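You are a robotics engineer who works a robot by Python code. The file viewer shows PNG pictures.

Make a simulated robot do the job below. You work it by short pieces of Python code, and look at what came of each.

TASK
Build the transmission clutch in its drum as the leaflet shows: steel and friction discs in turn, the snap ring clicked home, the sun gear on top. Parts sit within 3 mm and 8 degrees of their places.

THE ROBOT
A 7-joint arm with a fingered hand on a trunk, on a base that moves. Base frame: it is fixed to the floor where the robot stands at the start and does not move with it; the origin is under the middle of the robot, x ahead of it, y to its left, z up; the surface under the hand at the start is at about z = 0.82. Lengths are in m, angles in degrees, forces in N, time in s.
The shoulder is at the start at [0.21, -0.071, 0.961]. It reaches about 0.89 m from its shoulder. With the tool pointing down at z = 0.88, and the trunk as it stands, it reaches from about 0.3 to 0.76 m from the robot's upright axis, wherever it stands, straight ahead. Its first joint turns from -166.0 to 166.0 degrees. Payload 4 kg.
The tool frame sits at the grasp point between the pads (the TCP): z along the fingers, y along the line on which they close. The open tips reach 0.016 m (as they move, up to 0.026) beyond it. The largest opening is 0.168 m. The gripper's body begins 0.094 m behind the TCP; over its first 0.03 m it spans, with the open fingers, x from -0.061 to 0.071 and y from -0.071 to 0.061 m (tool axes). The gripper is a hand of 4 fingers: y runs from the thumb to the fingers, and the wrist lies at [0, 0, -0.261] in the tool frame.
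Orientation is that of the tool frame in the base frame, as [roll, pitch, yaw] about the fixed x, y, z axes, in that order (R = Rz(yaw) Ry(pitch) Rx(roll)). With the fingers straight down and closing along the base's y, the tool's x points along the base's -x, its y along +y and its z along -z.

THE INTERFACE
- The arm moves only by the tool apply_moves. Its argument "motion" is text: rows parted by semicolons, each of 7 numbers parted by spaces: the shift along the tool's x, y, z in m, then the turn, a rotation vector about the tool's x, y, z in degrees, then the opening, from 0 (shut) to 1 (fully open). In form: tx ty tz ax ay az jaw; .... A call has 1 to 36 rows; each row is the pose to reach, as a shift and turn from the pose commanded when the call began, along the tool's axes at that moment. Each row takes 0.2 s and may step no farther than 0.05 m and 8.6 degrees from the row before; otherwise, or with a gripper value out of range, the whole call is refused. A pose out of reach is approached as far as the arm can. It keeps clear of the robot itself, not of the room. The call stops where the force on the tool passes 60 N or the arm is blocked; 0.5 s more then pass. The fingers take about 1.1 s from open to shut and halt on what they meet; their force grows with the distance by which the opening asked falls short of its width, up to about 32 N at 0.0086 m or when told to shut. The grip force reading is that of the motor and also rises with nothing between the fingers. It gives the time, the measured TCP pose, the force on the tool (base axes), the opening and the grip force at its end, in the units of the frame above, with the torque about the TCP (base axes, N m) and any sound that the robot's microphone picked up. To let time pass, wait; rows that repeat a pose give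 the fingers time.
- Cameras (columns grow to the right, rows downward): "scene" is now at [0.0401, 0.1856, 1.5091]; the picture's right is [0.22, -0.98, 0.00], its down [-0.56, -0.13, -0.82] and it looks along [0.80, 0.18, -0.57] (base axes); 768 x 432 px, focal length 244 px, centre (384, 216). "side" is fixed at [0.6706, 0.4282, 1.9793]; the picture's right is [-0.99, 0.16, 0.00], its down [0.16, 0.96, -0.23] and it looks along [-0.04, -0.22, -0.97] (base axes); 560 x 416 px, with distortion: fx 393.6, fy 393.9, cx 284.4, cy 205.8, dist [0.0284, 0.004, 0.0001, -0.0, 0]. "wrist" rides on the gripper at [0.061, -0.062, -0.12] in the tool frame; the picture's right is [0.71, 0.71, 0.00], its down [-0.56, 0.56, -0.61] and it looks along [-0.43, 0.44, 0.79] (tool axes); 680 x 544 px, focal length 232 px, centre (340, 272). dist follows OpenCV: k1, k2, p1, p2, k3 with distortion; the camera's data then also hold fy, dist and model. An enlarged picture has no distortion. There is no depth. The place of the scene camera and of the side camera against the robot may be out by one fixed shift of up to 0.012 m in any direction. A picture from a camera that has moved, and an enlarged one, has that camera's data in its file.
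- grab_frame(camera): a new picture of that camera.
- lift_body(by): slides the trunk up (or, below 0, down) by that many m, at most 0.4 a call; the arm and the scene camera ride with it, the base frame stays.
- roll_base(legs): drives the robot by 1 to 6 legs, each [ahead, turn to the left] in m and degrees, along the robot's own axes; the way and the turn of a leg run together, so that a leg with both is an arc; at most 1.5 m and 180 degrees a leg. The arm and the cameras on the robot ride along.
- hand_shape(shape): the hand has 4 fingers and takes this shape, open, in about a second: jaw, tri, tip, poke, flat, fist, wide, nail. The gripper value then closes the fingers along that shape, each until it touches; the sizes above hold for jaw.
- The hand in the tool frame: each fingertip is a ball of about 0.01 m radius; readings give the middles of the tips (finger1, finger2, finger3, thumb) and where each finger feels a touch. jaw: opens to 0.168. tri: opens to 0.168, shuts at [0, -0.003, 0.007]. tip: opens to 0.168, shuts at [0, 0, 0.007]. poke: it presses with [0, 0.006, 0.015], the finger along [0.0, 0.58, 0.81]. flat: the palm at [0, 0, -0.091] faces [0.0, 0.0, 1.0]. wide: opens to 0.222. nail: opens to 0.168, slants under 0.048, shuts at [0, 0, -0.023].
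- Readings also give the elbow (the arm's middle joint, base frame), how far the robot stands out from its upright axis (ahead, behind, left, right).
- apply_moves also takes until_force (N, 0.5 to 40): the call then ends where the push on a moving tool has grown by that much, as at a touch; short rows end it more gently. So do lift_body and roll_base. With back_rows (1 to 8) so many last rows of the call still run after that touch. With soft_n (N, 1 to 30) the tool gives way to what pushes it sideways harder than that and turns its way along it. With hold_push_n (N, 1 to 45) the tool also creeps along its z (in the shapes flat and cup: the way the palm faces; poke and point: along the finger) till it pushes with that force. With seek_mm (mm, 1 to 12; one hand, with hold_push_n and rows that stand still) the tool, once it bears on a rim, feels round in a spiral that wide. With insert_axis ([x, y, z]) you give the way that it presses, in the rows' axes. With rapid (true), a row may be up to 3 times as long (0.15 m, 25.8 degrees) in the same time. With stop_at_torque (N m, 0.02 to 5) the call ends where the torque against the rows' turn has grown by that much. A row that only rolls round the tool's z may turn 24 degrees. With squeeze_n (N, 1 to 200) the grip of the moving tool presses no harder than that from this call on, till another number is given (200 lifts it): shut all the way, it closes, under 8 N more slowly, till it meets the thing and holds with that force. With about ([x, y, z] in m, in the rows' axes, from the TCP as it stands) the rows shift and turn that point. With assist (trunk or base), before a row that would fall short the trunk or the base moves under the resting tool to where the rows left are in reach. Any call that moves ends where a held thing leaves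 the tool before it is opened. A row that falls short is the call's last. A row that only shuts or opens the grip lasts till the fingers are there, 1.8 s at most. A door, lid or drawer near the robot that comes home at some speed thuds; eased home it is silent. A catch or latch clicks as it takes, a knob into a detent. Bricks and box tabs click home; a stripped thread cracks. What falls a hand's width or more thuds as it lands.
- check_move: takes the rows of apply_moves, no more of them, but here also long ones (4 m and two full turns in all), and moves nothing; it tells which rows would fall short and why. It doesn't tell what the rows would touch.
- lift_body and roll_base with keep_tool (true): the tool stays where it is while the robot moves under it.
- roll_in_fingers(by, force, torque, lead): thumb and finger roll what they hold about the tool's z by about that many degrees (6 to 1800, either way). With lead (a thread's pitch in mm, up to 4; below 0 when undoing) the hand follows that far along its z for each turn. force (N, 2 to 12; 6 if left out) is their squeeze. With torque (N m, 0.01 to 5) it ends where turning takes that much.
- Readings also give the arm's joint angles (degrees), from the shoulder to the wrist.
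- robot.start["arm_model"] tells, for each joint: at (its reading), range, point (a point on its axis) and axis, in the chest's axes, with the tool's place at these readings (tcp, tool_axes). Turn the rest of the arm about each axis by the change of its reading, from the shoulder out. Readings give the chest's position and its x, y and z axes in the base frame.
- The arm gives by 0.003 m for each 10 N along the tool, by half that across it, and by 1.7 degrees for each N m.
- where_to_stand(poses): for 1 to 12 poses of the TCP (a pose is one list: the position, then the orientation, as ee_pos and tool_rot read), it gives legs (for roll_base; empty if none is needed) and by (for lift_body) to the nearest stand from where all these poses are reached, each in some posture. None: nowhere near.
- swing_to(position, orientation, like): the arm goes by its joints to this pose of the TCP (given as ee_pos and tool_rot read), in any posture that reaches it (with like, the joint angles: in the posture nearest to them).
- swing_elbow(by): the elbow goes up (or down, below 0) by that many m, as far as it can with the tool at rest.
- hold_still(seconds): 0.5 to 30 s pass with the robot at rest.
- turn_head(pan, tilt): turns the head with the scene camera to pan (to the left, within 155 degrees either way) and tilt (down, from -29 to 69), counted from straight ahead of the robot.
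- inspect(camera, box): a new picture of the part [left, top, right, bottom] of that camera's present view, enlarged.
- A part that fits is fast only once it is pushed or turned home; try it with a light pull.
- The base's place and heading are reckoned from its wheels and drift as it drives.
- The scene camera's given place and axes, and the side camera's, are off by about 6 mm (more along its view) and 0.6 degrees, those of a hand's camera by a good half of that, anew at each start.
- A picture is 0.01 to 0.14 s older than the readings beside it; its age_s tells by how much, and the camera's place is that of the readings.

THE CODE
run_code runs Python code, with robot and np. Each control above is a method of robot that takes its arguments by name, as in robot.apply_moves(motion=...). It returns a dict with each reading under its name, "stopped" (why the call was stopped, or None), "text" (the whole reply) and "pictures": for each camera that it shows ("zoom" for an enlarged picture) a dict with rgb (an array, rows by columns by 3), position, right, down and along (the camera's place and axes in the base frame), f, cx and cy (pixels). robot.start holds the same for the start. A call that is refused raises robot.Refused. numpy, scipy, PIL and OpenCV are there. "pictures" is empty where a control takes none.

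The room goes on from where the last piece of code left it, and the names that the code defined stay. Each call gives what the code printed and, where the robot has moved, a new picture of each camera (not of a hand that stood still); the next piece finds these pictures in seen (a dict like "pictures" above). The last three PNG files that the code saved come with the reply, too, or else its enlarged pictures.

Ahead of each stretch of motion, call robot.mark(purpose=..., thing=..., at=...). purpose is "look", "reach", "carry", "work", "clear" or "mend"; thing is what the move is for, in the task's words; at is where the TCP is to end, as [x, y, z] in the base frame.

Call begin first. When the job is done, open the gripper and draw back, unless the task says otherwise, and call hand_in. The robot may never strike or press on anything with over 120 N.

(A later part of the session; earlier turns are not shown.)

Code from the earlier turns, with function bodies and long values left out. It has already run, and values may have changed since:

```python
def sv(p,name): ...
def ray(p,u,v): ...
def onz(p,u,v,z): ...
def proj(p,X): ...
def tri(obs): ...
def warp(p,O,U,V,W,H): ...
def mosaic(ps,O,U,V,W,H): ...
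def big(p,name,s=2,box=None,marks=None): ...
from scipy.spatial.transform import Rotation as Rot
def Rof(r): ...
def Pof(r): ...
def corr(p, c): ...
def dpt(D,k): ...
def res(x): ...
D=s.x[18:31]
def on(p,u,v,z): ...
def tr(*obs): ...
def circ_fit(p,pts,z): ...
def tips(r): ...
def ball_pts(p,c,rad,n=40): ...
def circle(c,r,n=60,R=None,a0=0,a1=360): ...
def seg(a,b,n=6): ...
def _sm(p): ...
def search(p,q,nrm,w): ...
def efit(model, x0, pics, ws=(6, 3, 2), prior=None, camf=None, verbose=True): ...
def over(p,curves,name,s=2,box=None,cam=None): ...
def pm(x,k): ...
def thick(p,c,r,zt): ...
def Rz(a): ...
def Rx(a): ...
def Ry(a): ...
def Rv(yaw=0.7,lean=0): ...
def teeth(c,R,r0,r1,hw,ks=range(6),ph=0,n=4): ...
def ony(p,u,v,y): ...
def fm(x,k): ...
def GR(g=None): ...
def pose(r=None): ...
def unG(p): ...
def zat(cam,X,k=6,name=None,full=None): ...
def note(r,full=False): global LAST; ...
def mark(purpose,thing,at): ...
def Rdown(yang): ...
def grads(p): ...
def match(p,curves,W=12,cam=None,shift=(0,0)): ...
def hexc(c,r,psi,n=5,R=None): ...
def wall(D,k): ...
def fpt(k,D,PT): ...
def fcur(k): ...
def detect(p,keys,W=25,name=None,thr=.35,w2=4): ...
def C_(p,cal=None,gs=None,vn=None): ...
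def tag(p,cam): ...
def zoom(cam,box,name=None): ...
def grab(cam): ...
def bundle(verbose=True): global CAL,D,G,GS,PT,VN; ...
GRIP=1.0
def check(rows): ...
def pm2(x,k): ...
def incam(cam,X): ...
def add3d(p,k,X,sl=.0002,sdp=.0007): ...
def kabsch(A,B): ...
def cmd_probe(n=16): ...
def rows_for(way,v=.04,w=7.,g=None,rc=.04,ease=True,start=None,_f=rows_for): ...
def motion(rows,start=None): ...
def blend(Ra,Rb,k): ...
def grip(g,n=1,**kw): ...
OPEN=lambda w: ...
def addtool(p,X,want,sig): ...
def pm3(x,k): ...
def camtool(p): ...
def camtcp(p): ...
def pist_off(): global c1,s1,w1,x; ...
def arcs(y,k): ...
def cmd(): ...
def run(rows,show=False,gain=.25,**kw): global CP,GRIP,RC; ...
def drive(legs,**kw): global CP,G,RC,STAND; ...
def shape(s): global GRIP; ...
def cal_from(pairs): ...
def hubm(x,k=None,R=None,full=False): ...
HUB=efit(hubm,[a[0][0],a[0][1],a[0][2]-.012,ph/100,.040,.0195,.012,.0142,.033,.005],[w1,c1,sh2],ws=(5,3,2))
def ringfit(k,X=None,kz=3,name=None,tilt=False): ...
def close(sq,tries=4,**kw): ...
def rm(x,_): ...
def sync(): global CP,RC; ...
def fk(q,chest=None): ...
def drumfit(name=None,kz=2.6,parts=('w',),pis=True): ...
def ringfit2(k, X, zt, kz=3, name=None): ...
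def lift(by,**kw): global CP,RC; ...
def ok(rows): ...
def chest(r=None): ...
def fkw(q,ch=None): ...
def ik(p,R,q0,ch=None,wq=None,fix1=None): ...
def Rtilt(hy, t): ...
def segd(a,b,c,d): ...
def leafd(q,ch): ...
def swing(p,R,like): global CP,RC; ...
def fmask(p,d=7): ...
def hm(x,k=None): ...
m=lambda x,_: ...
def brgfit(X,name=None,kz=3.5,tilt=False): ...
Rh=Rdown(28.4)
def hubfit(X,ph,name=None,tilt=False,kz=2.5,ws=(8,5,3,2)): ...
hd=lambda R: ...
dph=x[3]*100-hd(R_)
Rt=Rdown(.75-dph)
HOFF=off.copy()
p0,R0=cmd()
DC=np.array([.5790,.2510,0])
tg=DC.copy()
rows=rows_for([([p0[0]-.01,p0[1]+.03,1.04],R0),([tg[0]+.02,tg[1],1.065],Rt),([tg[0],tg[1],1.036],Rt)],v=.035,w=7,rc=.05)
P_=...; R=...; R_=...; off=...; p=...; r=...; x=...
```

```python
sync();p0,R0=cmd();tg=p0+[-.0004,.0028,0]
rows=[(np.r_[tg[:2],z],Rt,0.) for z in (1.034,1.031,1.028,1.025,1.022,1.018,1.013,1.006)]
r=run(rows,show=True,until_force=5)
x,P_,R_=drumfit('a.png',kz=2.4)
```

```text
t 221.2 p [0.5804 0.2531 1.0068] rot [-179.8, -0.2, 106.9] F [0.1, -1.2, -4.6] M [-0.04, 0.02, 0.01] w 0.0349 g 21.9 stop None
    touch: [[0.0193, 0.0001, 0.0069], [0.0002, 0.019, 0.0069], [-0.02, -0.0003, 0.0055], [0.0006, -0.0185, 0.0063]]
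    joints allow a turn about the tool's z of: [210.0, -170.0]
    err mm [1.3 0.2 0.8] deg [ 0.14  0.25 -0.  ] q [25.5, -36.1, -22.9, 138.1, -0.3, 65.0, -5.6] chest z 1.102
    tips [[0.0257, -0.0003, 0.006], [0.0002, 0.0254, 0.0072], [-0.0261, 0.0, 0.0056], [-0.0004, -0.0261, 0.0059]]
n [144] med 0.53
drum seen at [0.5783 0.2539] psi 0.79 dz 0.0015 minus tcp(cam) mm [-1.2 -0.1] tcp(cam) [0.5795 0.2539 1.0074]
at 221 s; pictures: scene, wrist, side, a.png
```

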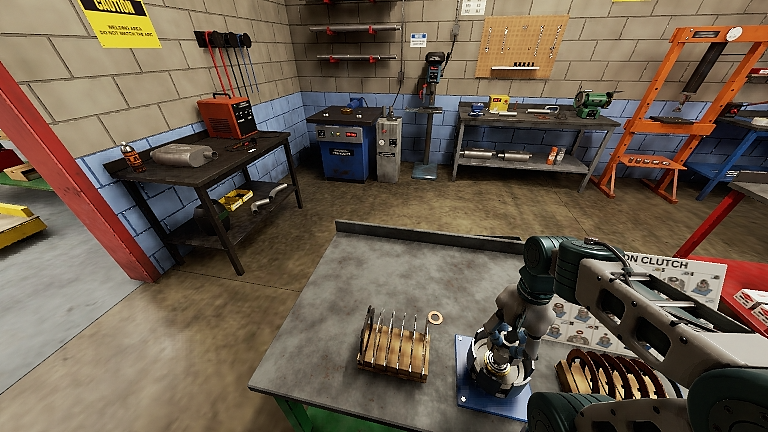

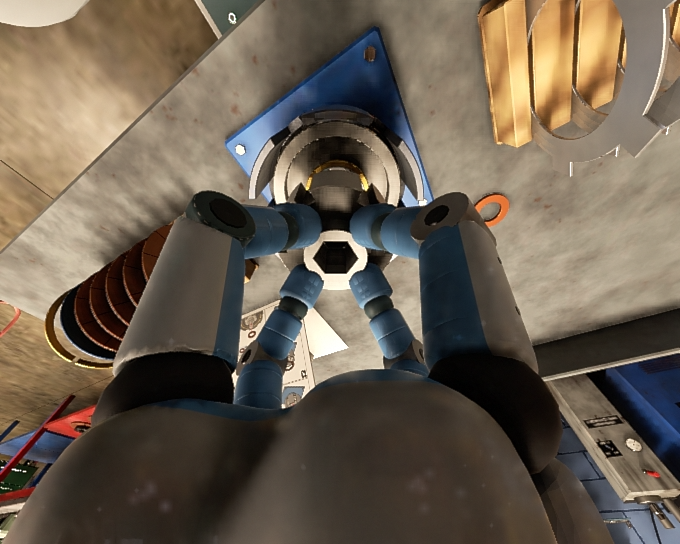

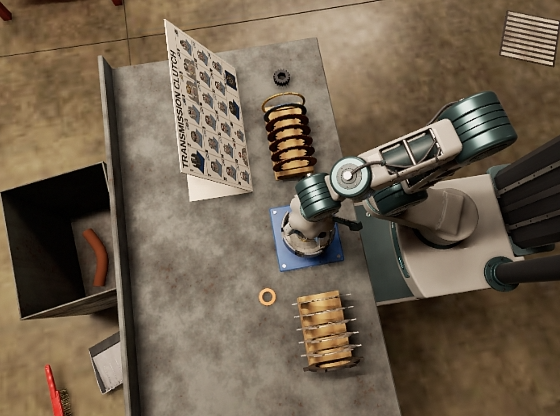

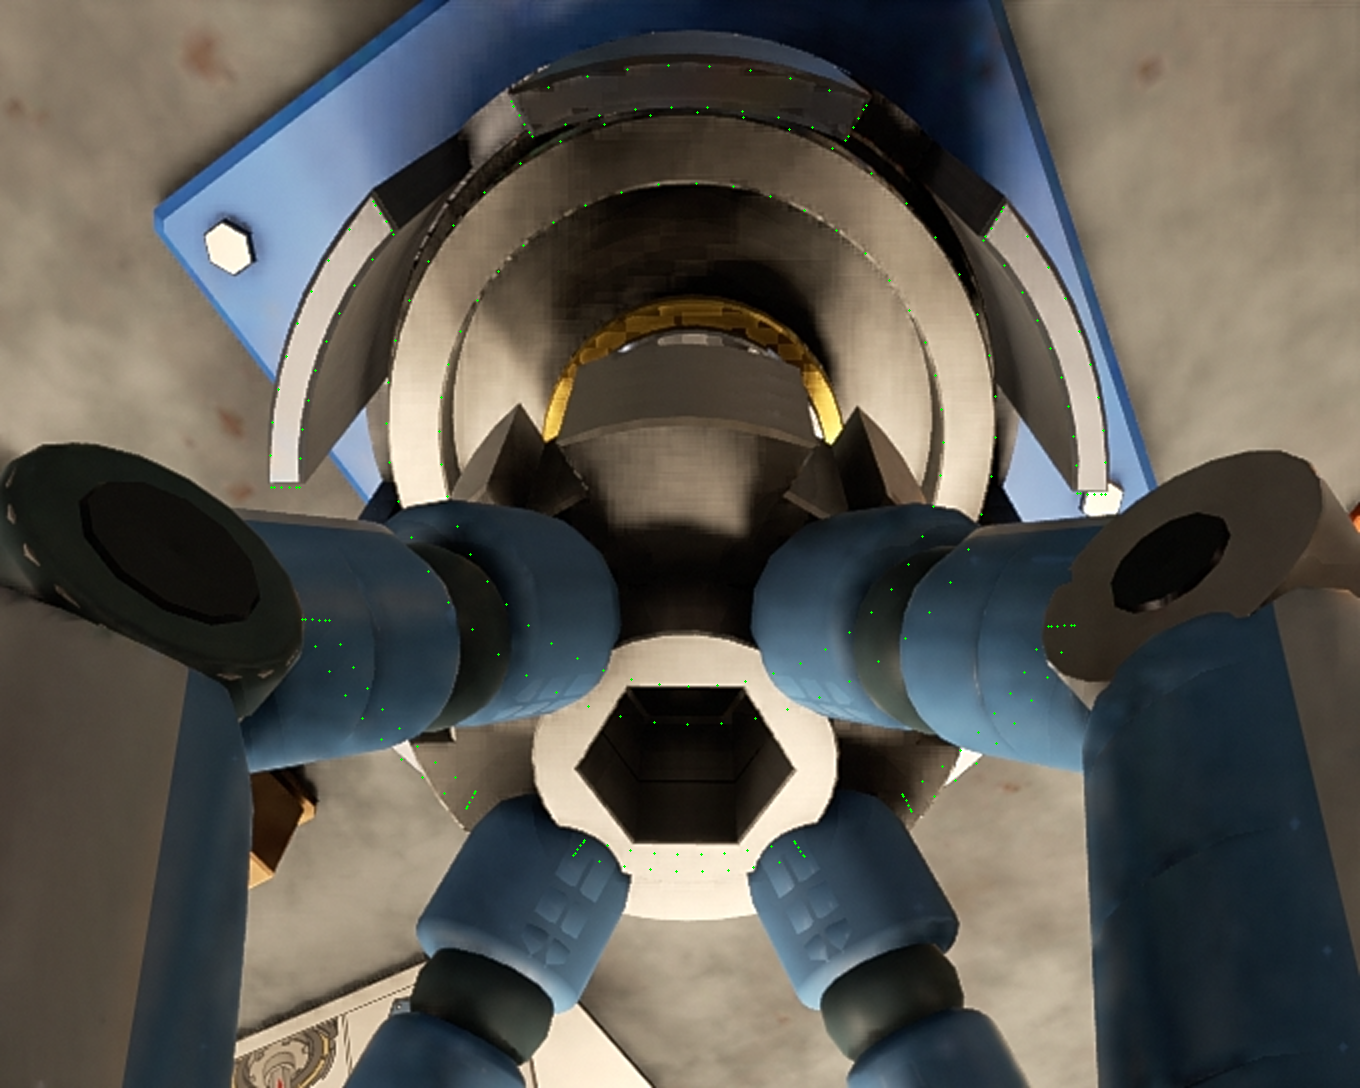

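```python
p0,R0=cmd();tg=p0+[-.0004,0,0]
rows=[(np.r_[tg[:2],z],Rt,0.) for z in (.998,.988,.978,.968,.96,.955,.951,.948,.945,.942,.939)]
r=run(rows,show=True,until_force=8)
p,R=pose();xh,off,P_,R_=hubfit(p+R@HOFF,.75,'b.png')
```

```text
t 224.7 p [0.5804 0.2545 0.9464] rot [179.8, -0.1, 107.1] F [-0.7, -1.7, -3.8] M [-0.01, 0.03, -0.03] w 0.0347 g 22.2 stop stopped in row 11: the force on the tool changed by as much as was asked; the commanded pose now lies on the row's line, as far along as the tool got
    touch: [[0.019, 0.0002, 0.0052], [0.0008, 0.0185, 0.0058], [-0.0202, 0.0, 0.0056], [0.0003, -0.0203, 0.006]]
    joints allow a turn about the tool's z of: [180.0, -170.0]
    stopped in row 11: the force on the tool changed by as much as was asked; the commanded pose now lies on the row's line, as far along as the tool got
    err mm [1.4 1.5 7.4] deg [ 0.15 -0.16  0.2 ] q [34.1, -49.6, -12.5, 142.7, -0.2, 49.5, -0.8] chest z 1.1025
    tips [[0.0257, -0.0003, 0.006], [-0.0002, 0.0248, 0.006], [-0.0261, 0.0, 0.0056], [-0.0004, -0.0261, 0.0059]]
n [49] med 0.26
hub [0.5778 0.2542 0.9295 0.0099] in tool mm [-0.4 -0.7 17.6] tcp(cam) [0.5783 0.2547 0.9471]
at 225 s; pictures: scene, wrist, side, b.png
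```

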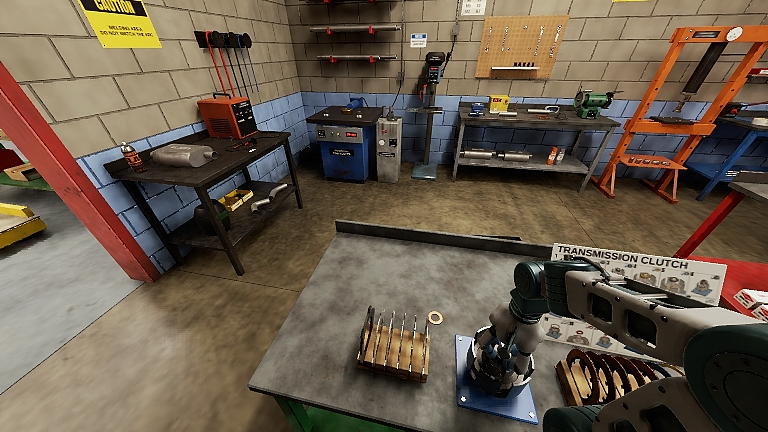

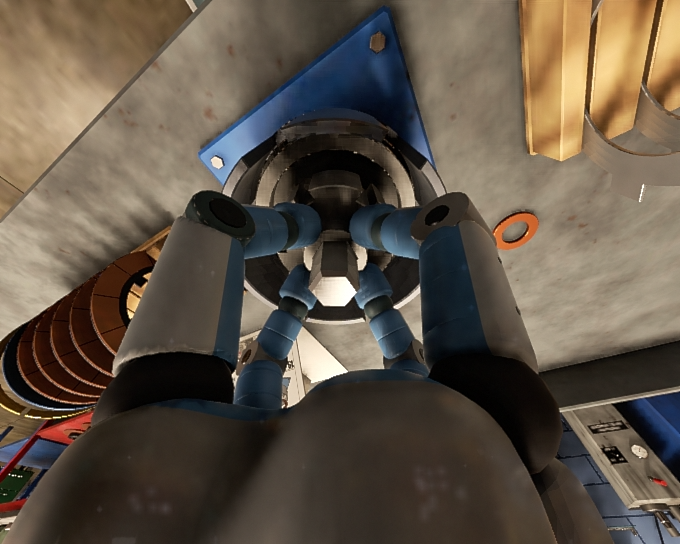

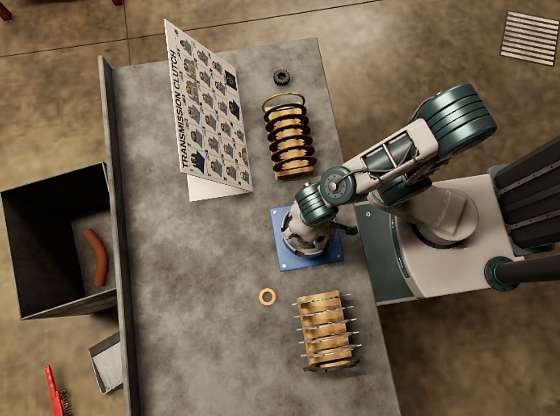

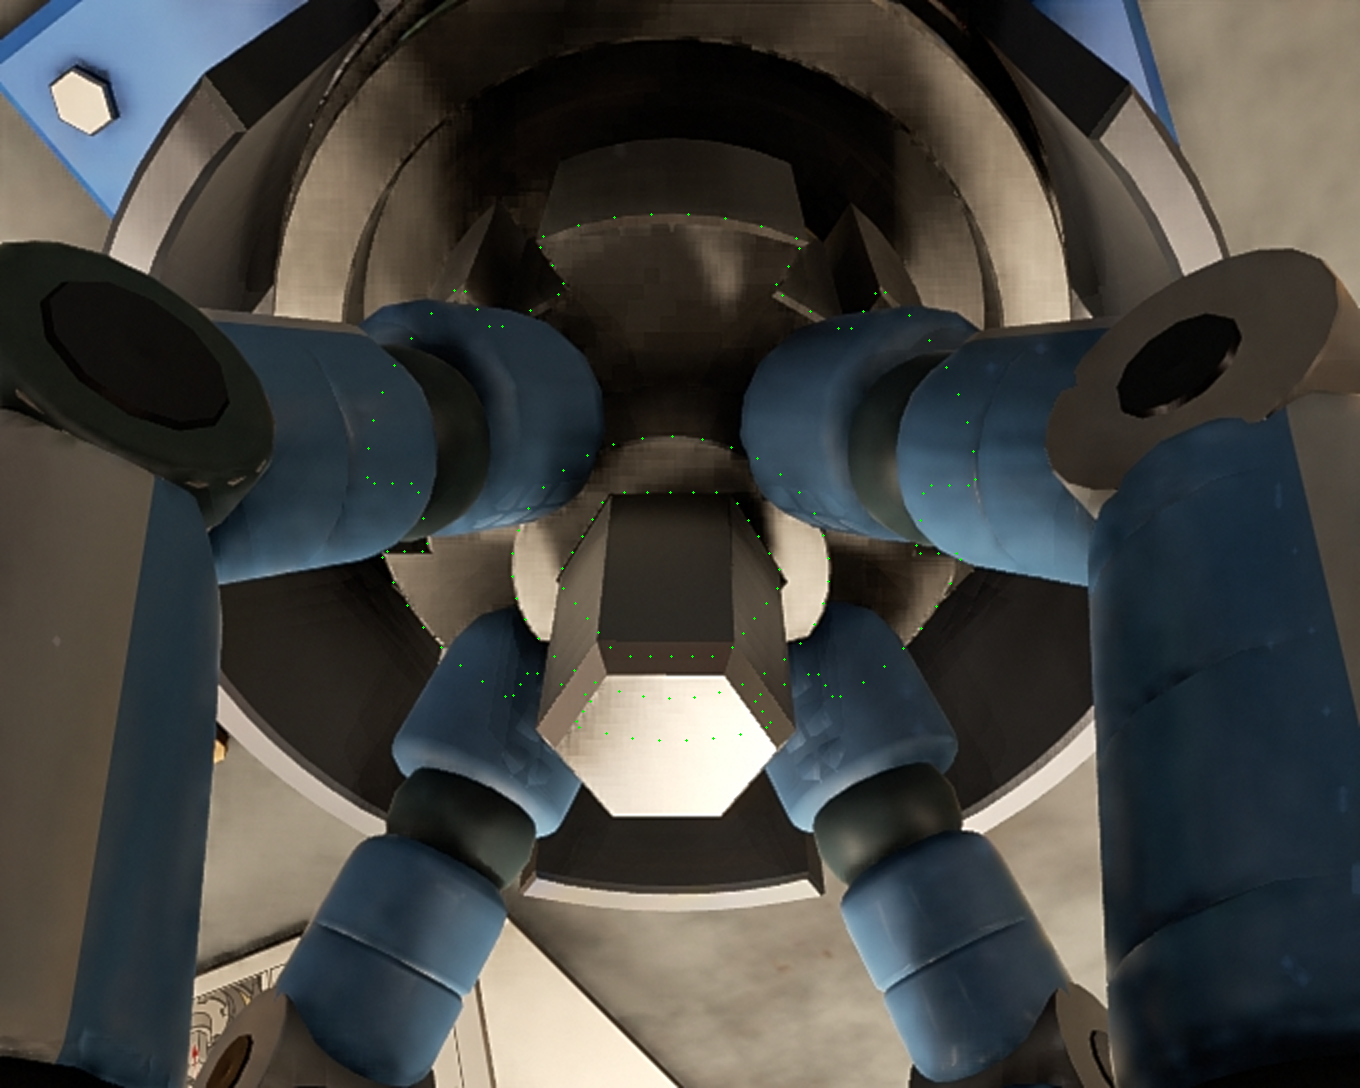

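```python
mark('clear','hub',[D[0],D[1],1.05])
r=grip(OPEN(.056),n=2)
p0,R0=cmd();rows=rows_for([([p0[0],p0[1],1.0],R0),([p0[0]-.01,p0[1]-.02,1.06],Rdown(60))],v=.03,w=8,rc=.03)
if ok(rows): r=run(rows,show=True)
fw=grab('wrist');big(fw,'w.png',2)
fd=grab('side');zs=zat('side',[.58,.251,.93],6,full=fd);big(zs,'a.png',2)
```

```text
t 226.0 p [0.5803 0.2545 0.9463] rot [179.7, -0.2, 107.0] F [0.3, 0.9, 0.5] M [-0.01, -0.02, 0.03] w 0.0567 g 0.0 stop None
    mean force: [-0.22, -0.05, 0.04]
    joints allow a turn about the tool's z of: [180.0, -170.0]
    err mm [ 1.3  1.5 -0.1] deg [ 0.28 -0.23  0.1 ] q [34.2, -49.6, -12.4, 142.8, -0.3, 49.4, -0.8] chest z 1.1026
    tips [[0.0367, 0.0003, 0.0069], [-0.0006, 0.0378, 0.0074], [-0.0392, 0.0002, 0.0076], [0.0, -0.0376, 0.006]]
t 228.1 p [0.5708 0.2339 1.0618] rot [180.0, 0.0, 150.8] F [0.0, 0.1, 0.3] M [0.01, 0.01, -0.02] w 0.0562 g 0.1 stop None
    joints allow a turn about the tool's z of: [250.0, -130.0]
    err mm [1.5 0.6 1.8] deg [ 0.   -0.    0.01] q [41.6, -56.3, -21.5, 126.2, -0.4, 75.3, -45.3] chest z 1.1026
    tips [[0.0367, 0.0003, 0.0069], [-0.0006, 0.0378, 0.0074], [-0.0373, -0.0003, 0.0068], [0.0, -0.0376, 0.006]]
at 228 s; pictures: scene, wrist, side, w.png, a.png
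```

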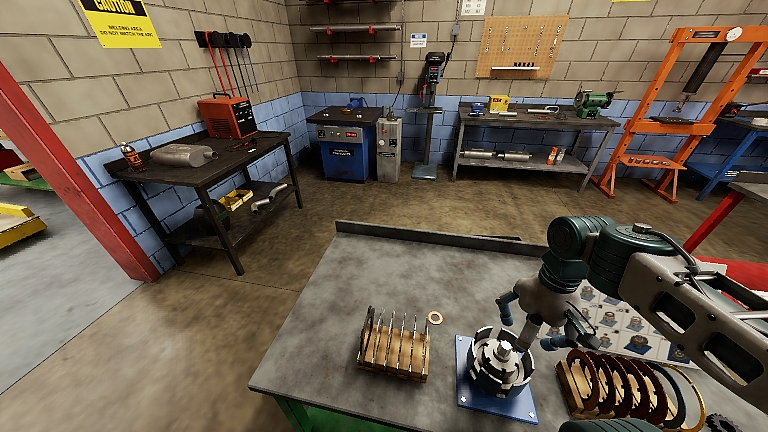

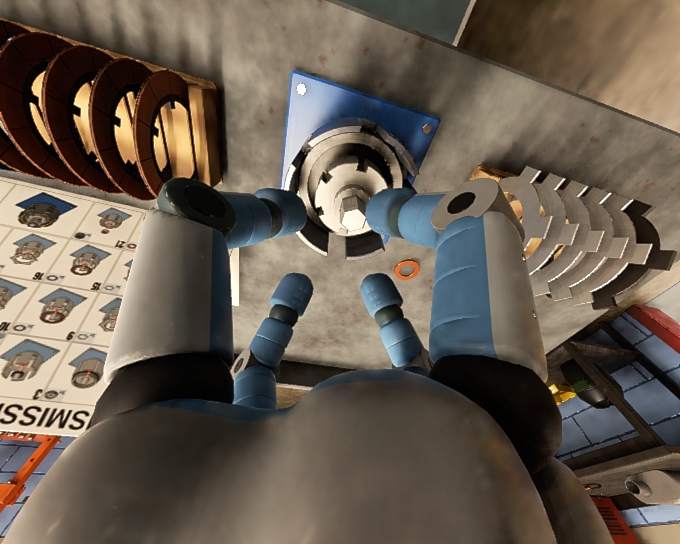

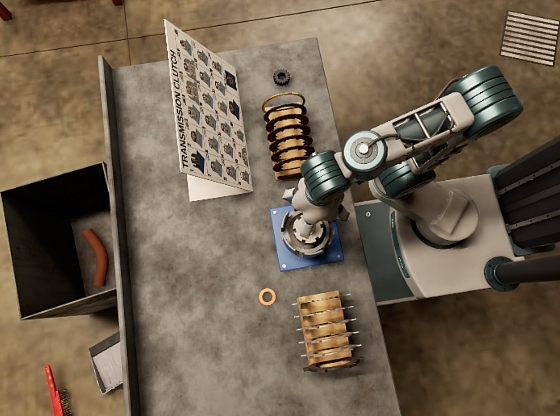

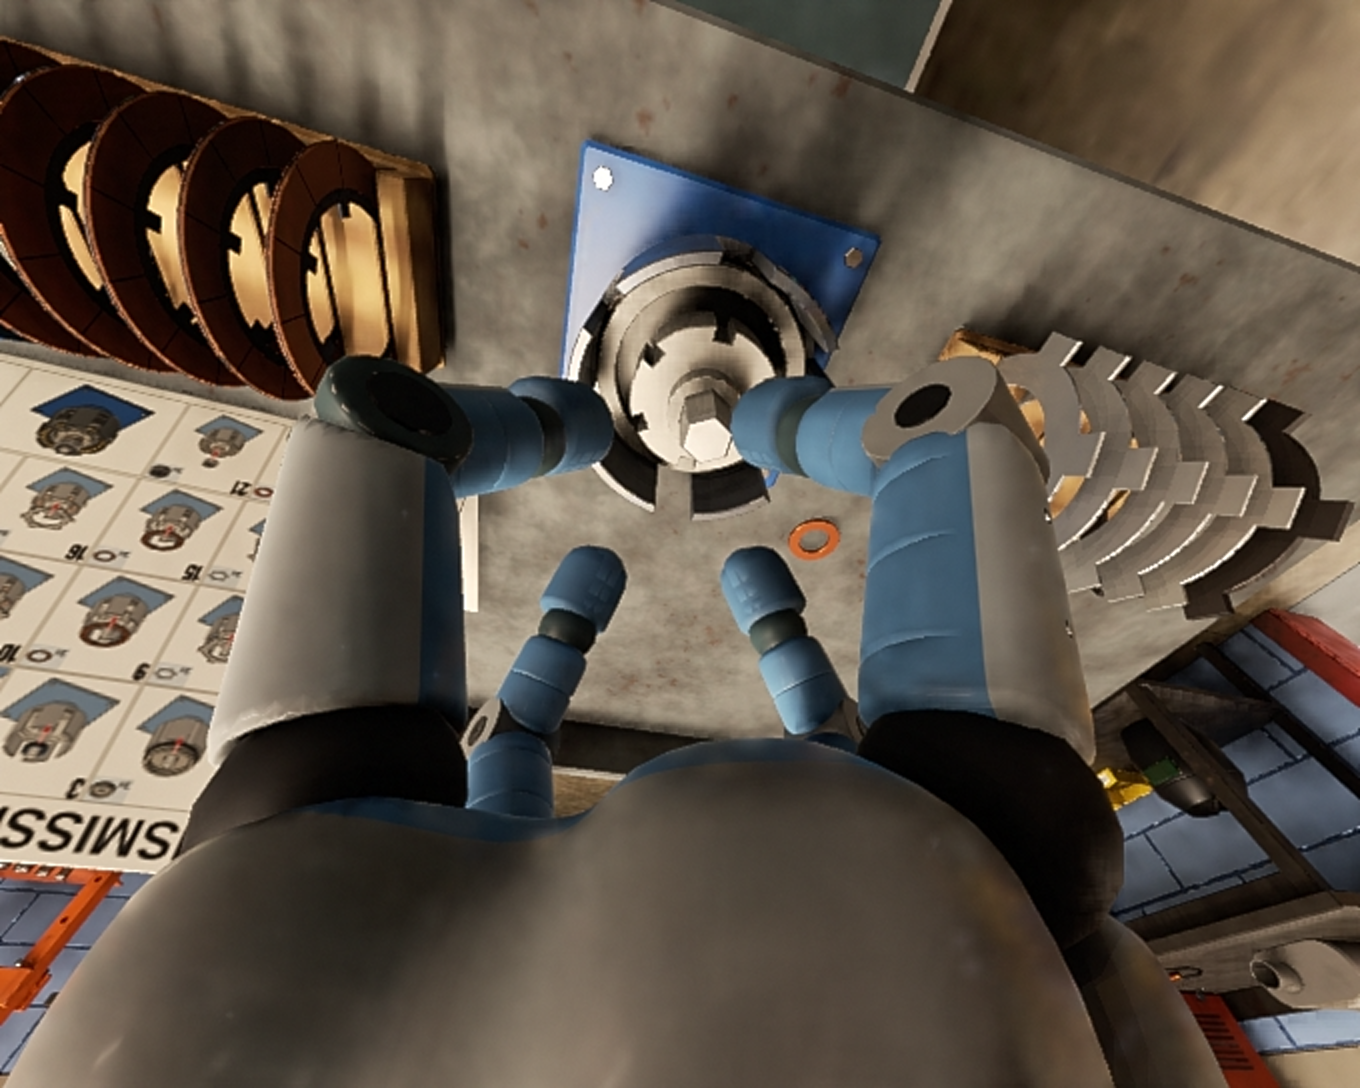

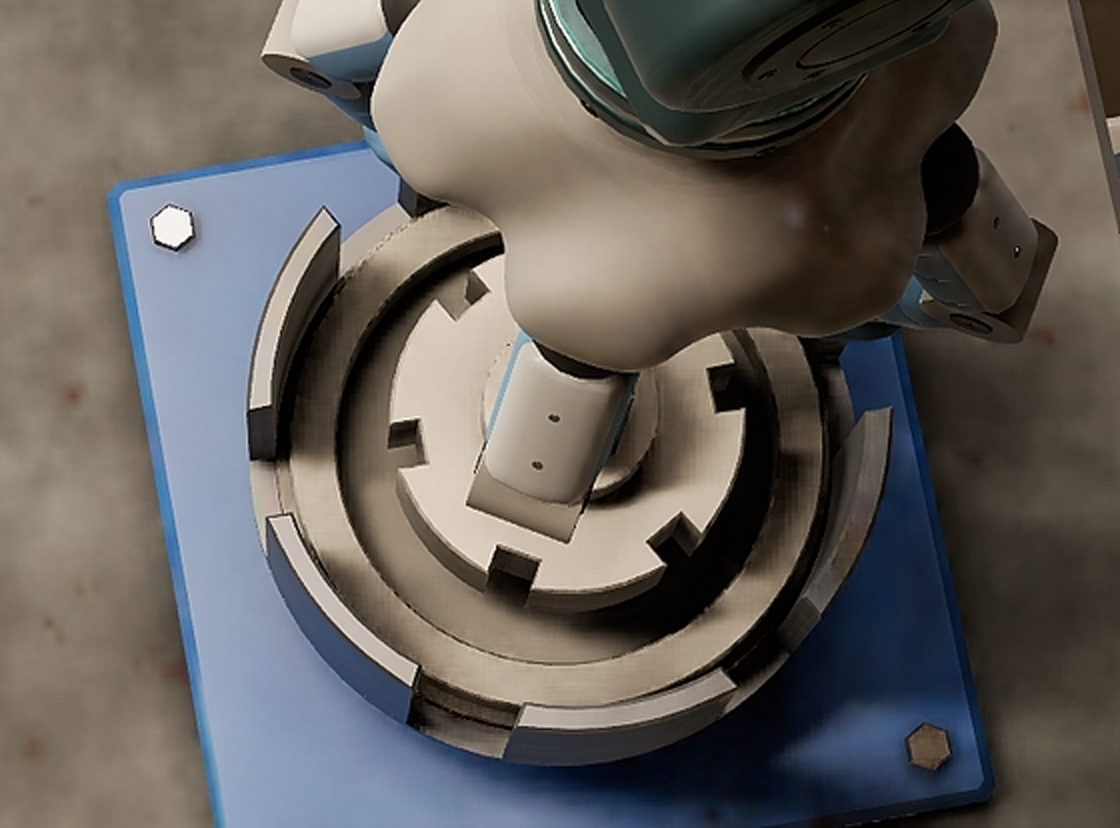

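```python
fd=grab('side');fs=grab('scene');fw=grab('wrist')
zs=zat('side',[.584,-.06,.92],6,full=fd);big(zs,'a.png',2)
zc=zat('scene',[.584,-.08,.92],6,full=fs);big(zc,'b.png',2)
zw=zat('wrist',[.584,.03,.91],3,full=fw);big(zw,'c.png',2)
```

```text
at 228 s; pictures: a.png, b.png, c.png
```

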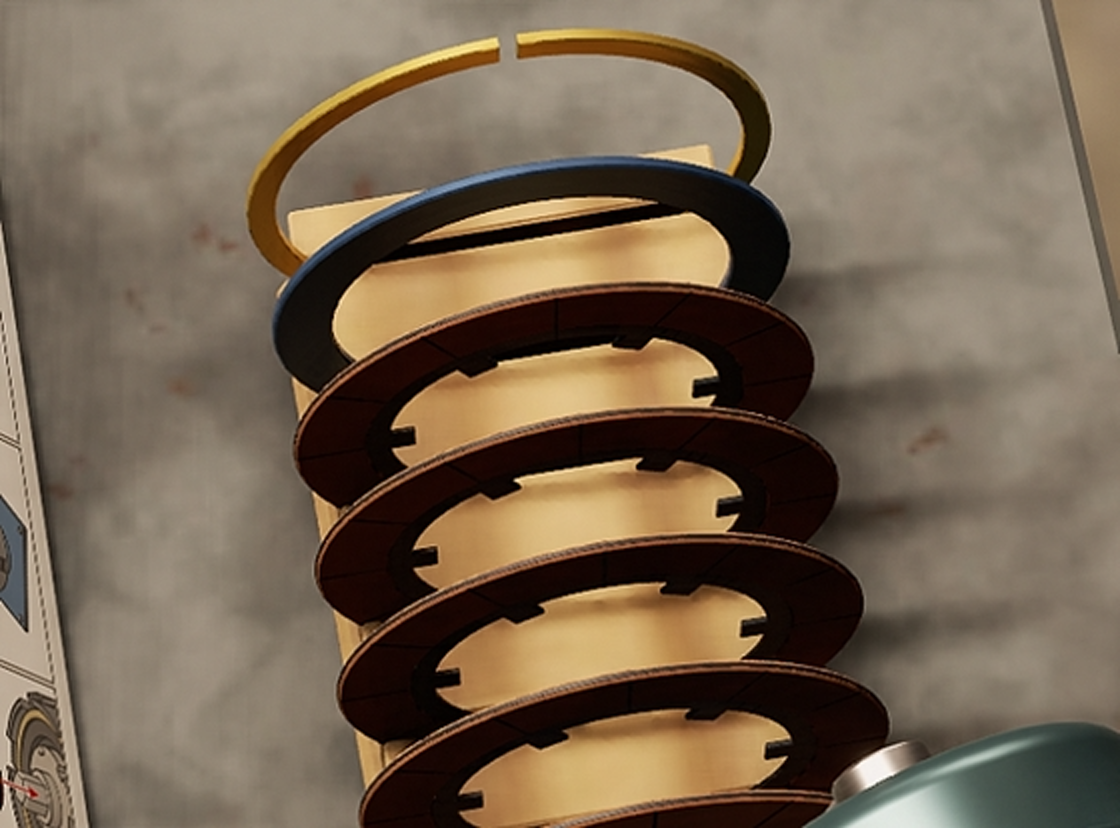

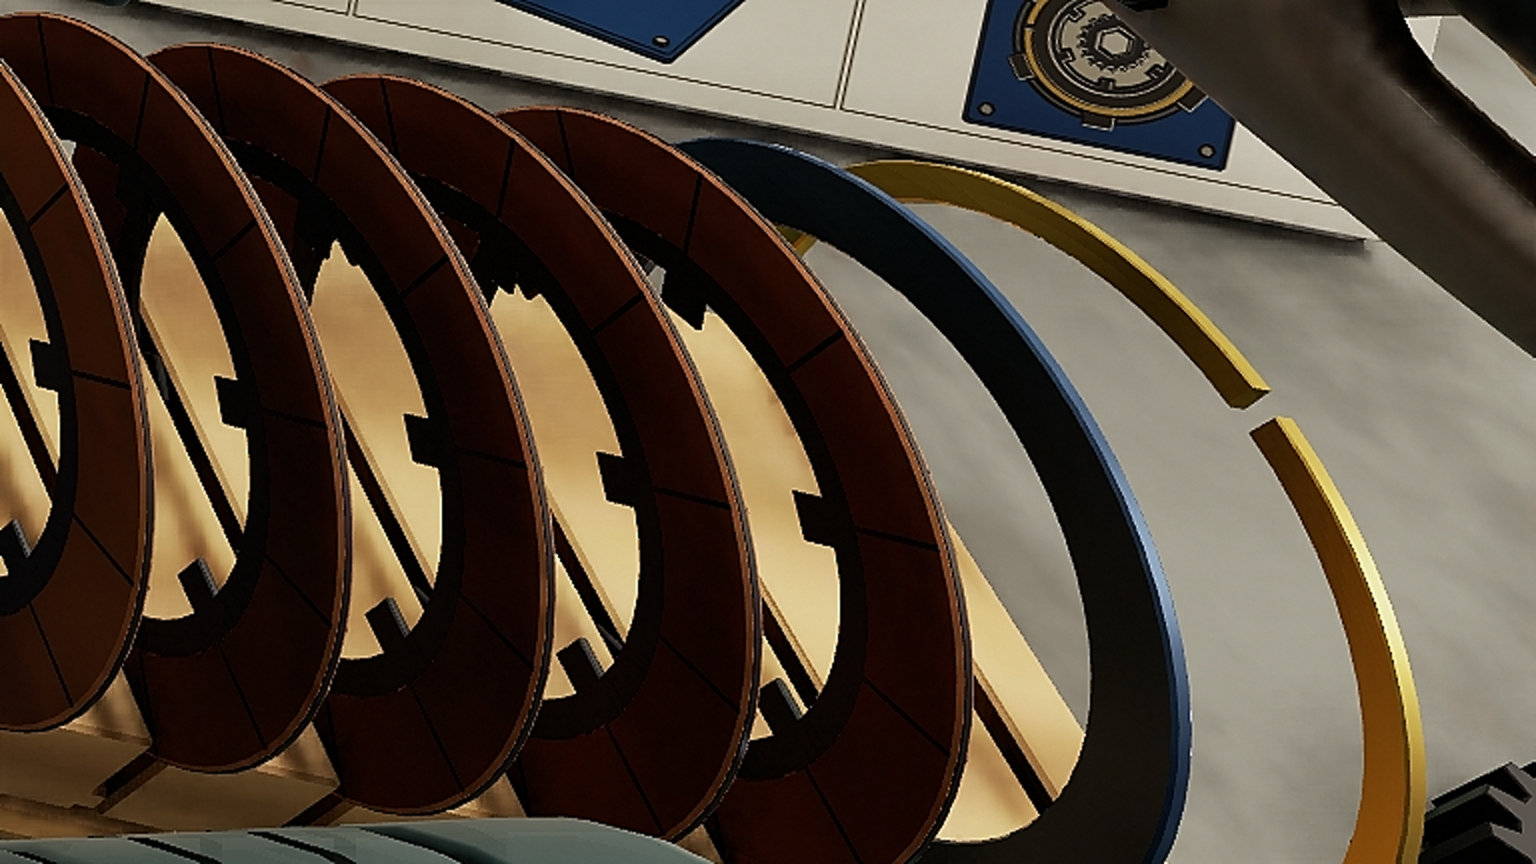

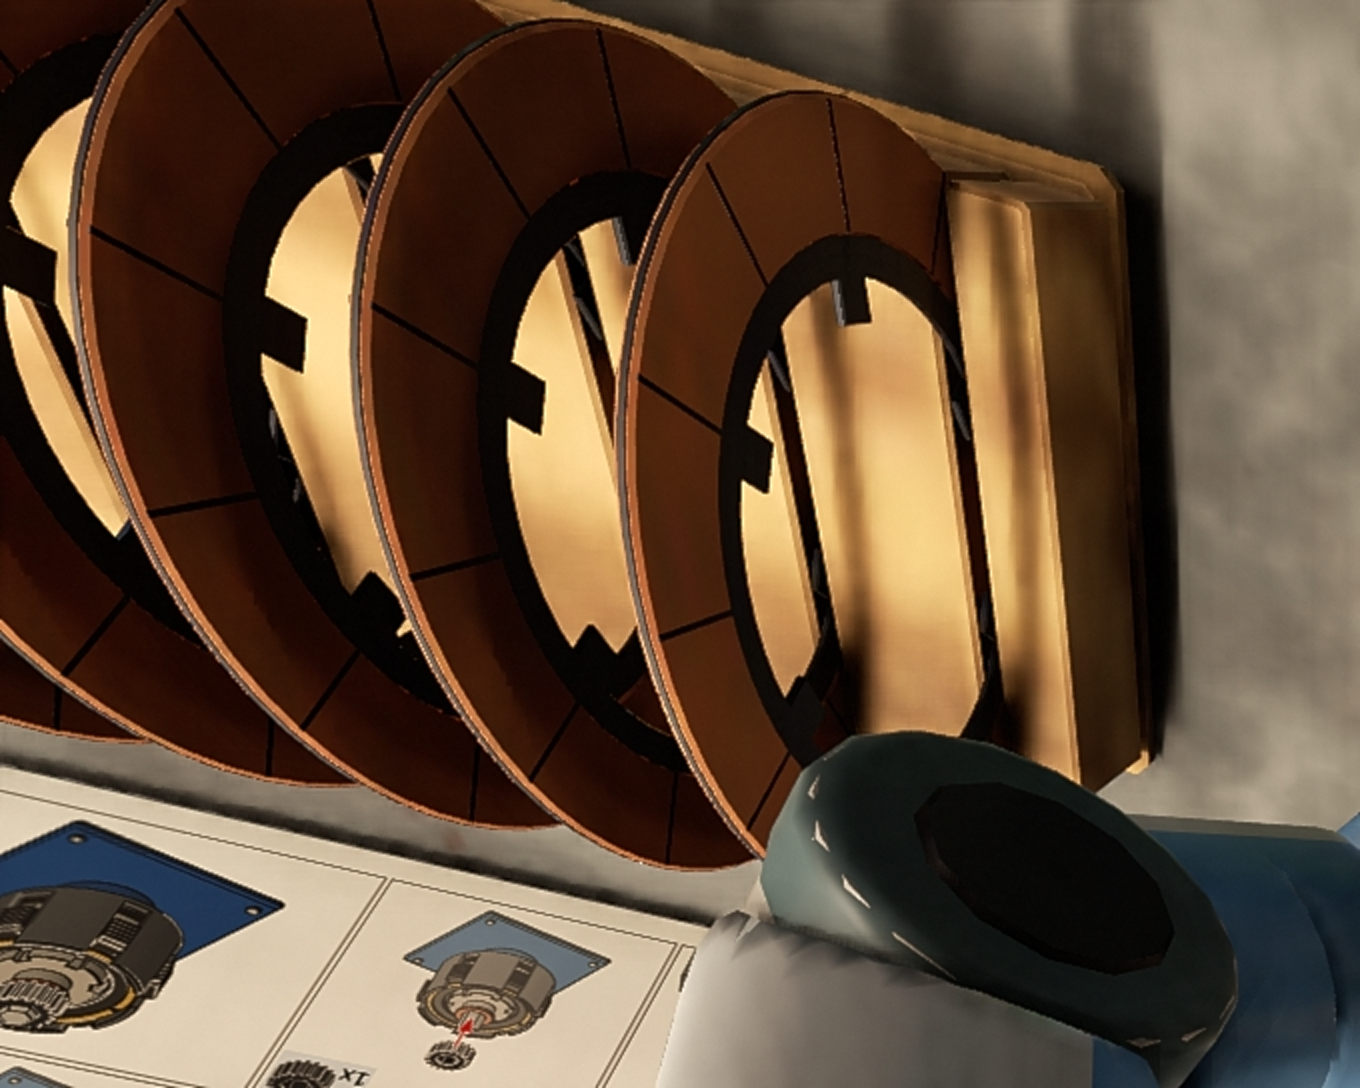

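```python
def arc2(r,a0,a1,n):
    t=np.radians(np.linspace(a0,a1,n));return np.c_[r*np.cos(t),r*np.sin(t)]
def seg2(a,b,n): return np.array(a)+np.linspace(.2,.8,n)[:,None]*(np.array(b)-np.array(a))
def rot2(a): c,s=np.cos(np.radians(a)),np.sin(np.radians(a));return np.array([[c,-s],[s,c]])
def outline(kind,d):
    # polylines, material on the left of the direction of travel
    ro,ri=d['ro'],d['ri'];L=[]
    if kind in('cush',): L=[arc2(ro,0,357,90),arc2(ri,357,0,80)]
    if kind=='snap': L=[arc2(ro,5,355,90),arc2(ri,355,5,80),seg2([ri,d['g']],[ro,d['g']],4),seg2([ro,-d['g']],[ri,-d['g']],4)]
    if kind=='fric':
        hw,rt=d['hw'],d['rt'];L=[arc2(ro,0,357,90)]
        for k in range(6):
            M=rot2(60*k).T;L+=[arc2(ri,51,9,9)@M,seg2([ri,hw],[rt,hw],4)@M,seg2([rt,hw],[rt,-hw],4)@M,seg2([rt,-hw],[ri,-hw],4)@M]
    if kind in('steel','plate'):
        hw,rt=d['hw'],d['rt'];L=[arc2(ri,357,0,70)];b=np.sqrt(ro**2-hw**2)
        for k in range(6):
            M=rot2(60*k).T;L+=[arc2(ro,12,48,10)@M,seg2([b,-hw],[rt,-hw],5)@M,seg2([rt,-hw],[rt,hw],6)@M,seg2([rt,hw],[b,hw],5)@M]
    return L
DIM={'cush':dict(ro=.064,ri=.049,t=.003),'snap':dict(ro=.066,ri=.059,t=.003,g=.0022),'fric':dict(ro=.064,ri=.0415,rt=.035,hw=.004,t=.003),'steel':dict(ro=.0665,ri=.045,rt=.0783,hw=.011,t=.0022),'plate':dict(ro=.0665,ri=.045,rt=.0783,hw=.011,t=.007)}
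def silh(kind,c,R,eye,d=None,ref=None):
    d=d or DIM[kind];out=[];cr,Rr=ref or (c,R);e=Rr.T@(eye-cr);sg=np.sign(e[2])
    for P in outline(kind,d):
        Tn=np.gradient(P,axis=0);N=np.c_[Tn[:,1],-Tn[:,0]];fac=((e[:2]-P)*N).sum(1)>0
        z=np.where(fac,-sg,sg)*d['t']/2;out.append(c+np.c_[P,z]@R.T)
    return out
def hidden(X,eye,occ):
    h=np.zeros(len(X),bool)
    for kind,c,R in occ:
        d=DIM[kind];e=R.T@(eye-c);Y=(X-c)@R;s=e[2]/(e[2]-Y[:,2]+1e-12);Z=e+s[:,None]*(Y-e);r=np.hypot(Z[:,0],Z[:,1]);a=np.degrees(np.arctan2(Z[:,1],Z[:,0]));near=abs((a+30)%60-30)*np.pi/180*r<d.get('hw',0)+.003
        lo=np.where(near&(kind=='fric'),d.get('rt',0),d['ri'])-.003;hi=np.where(near&(kind in('steel','plate')),d.get('rt',0),d['ro'])+.003
        h|=(s>0)&(s<.995)&(r>lo)&(r<hi)
    return h
def dfit(kind,c,R,pics,free=(),occ=(),zmin=-1,ws=(8,5,3,2),vis=None,names=None,dof=6,sig=None,verbose=True):
    d0=dict(DIM[kind]);cams=[C_(p) for p in pics];keep=[]
    for p,cam in zip(pics,cams):
        K=[]
        for X in silh(kind,c,R,cam['position']):
            q=proj(cam,X);H,W=p['rgb'].shape[:2];m=(X[:,2]>zmin)&~hidden(X,cam['position'],occ)&(q[:,0]>4)&(q[:,0]<W-4)&(q[:,1]>4)&(q[:,1]<H-4)
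            if vis: m&=vis(X,cam['position'],p)
            idx=np.where(m)[0];K.append([g for g in np.split(idx,np.where(np.diff(idx)>1)[0]+1) if len(g)>2])
        keep.append(K)
    def un(x):
        d=dict(d0);d.update({k:x[6+i] for i,k in enumerate(free)});return c+x[:3],Rot.from_rotvec(x[3:6]*15).as_matrix()@R,d
    def m(x,k):
        c1,R1,d=un(x);S=silh(kind,c1,R1,cams[k]['position'],d,(c,R));return [X[g] for X,G_ in zip(S,keep[k]) for g in G_]
    sig=np.array(sig if sig is not None else [.01]*6)
    x=efit(m,np.r_[np.zeros(6),[d0[k] for k in free]],pics,ws=ws,prior=lambda x:np.r_[x[:6]/sig*.5,[(x[6+i]-d0[k])/.004 for i,k in enumerate(free)]],verbose=verbose)
    if names:
        for k,n in enumerate(names):
            if n: over(pics[k],m(x,k),n,2)
    return un(x)
def Rrack(yaw=.7,lean=0,spin=0): return Rz(yaw)@Rx(lean)@np.array([[1.,0,0],[0,0,-1],[0,1,0]])@Rz(spin)   # e1=+x, e2=+z, n=-y
def rdesc(R):
    n=R[:,2];return 'yaw %.2f lean %.2f spin %.2f'%(np.degrees(np.arctan2(n[0],-n[1])),np.degrees(-np.arcsin(n[2])),np.degrees(np.arctan2(R[2,0],R[2,1])))
FR=[['fric',np.array([.583+.0004*i,.0565-.0322*i,.897]),Rrack()] for i in range(5)]+[['cush',np.array([.585,.0565-.0322*5,.897]),Rrack()],['snap',np.array([.5855,.0565-.0322*6,.898]),Rrack(spin=90)]]
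fmask(zw)
for i in (1,2):
    c,R,d=dfit(*FR[i],[zs,zc,zw],free=('ro','ri','rt','hw','t'),occ=FR[:i]+FR[i+1:],zmin=.872,names=['a.png','b.png','c.png']);print(c,rdesc(R),d)
```

```text
n [128, 88, 69] med 0.37
[0.5813 0.0249 0.8953] yaw 0.58 lean -0.33 spin -1.57 {'ro': np.float64(0.06496505526730988), 'ri': np.float64(0.041581575141216985), 'rt': np.float64(0.03497010372047608), 'hw': np.float64(0.005094040452593842), 't': np.float64(0.0015363451636027725)}
n [137, 101, 46] med 0.3
[ 0.5819 -0.0073  0.8945] yaw 0.97 lean 0.04 spin 0.15 {'ro': np.float64(0.06494995743367919), 'ri': np.float64(0.04160369875139195), 'rt': np.float64(0.03506967852062712), 'hw': np.float64(0.0038549659630372573), 't': np.float64(0.0014967123119218946)}
at 228 s; pictures: a.png, b.png, c.png
```

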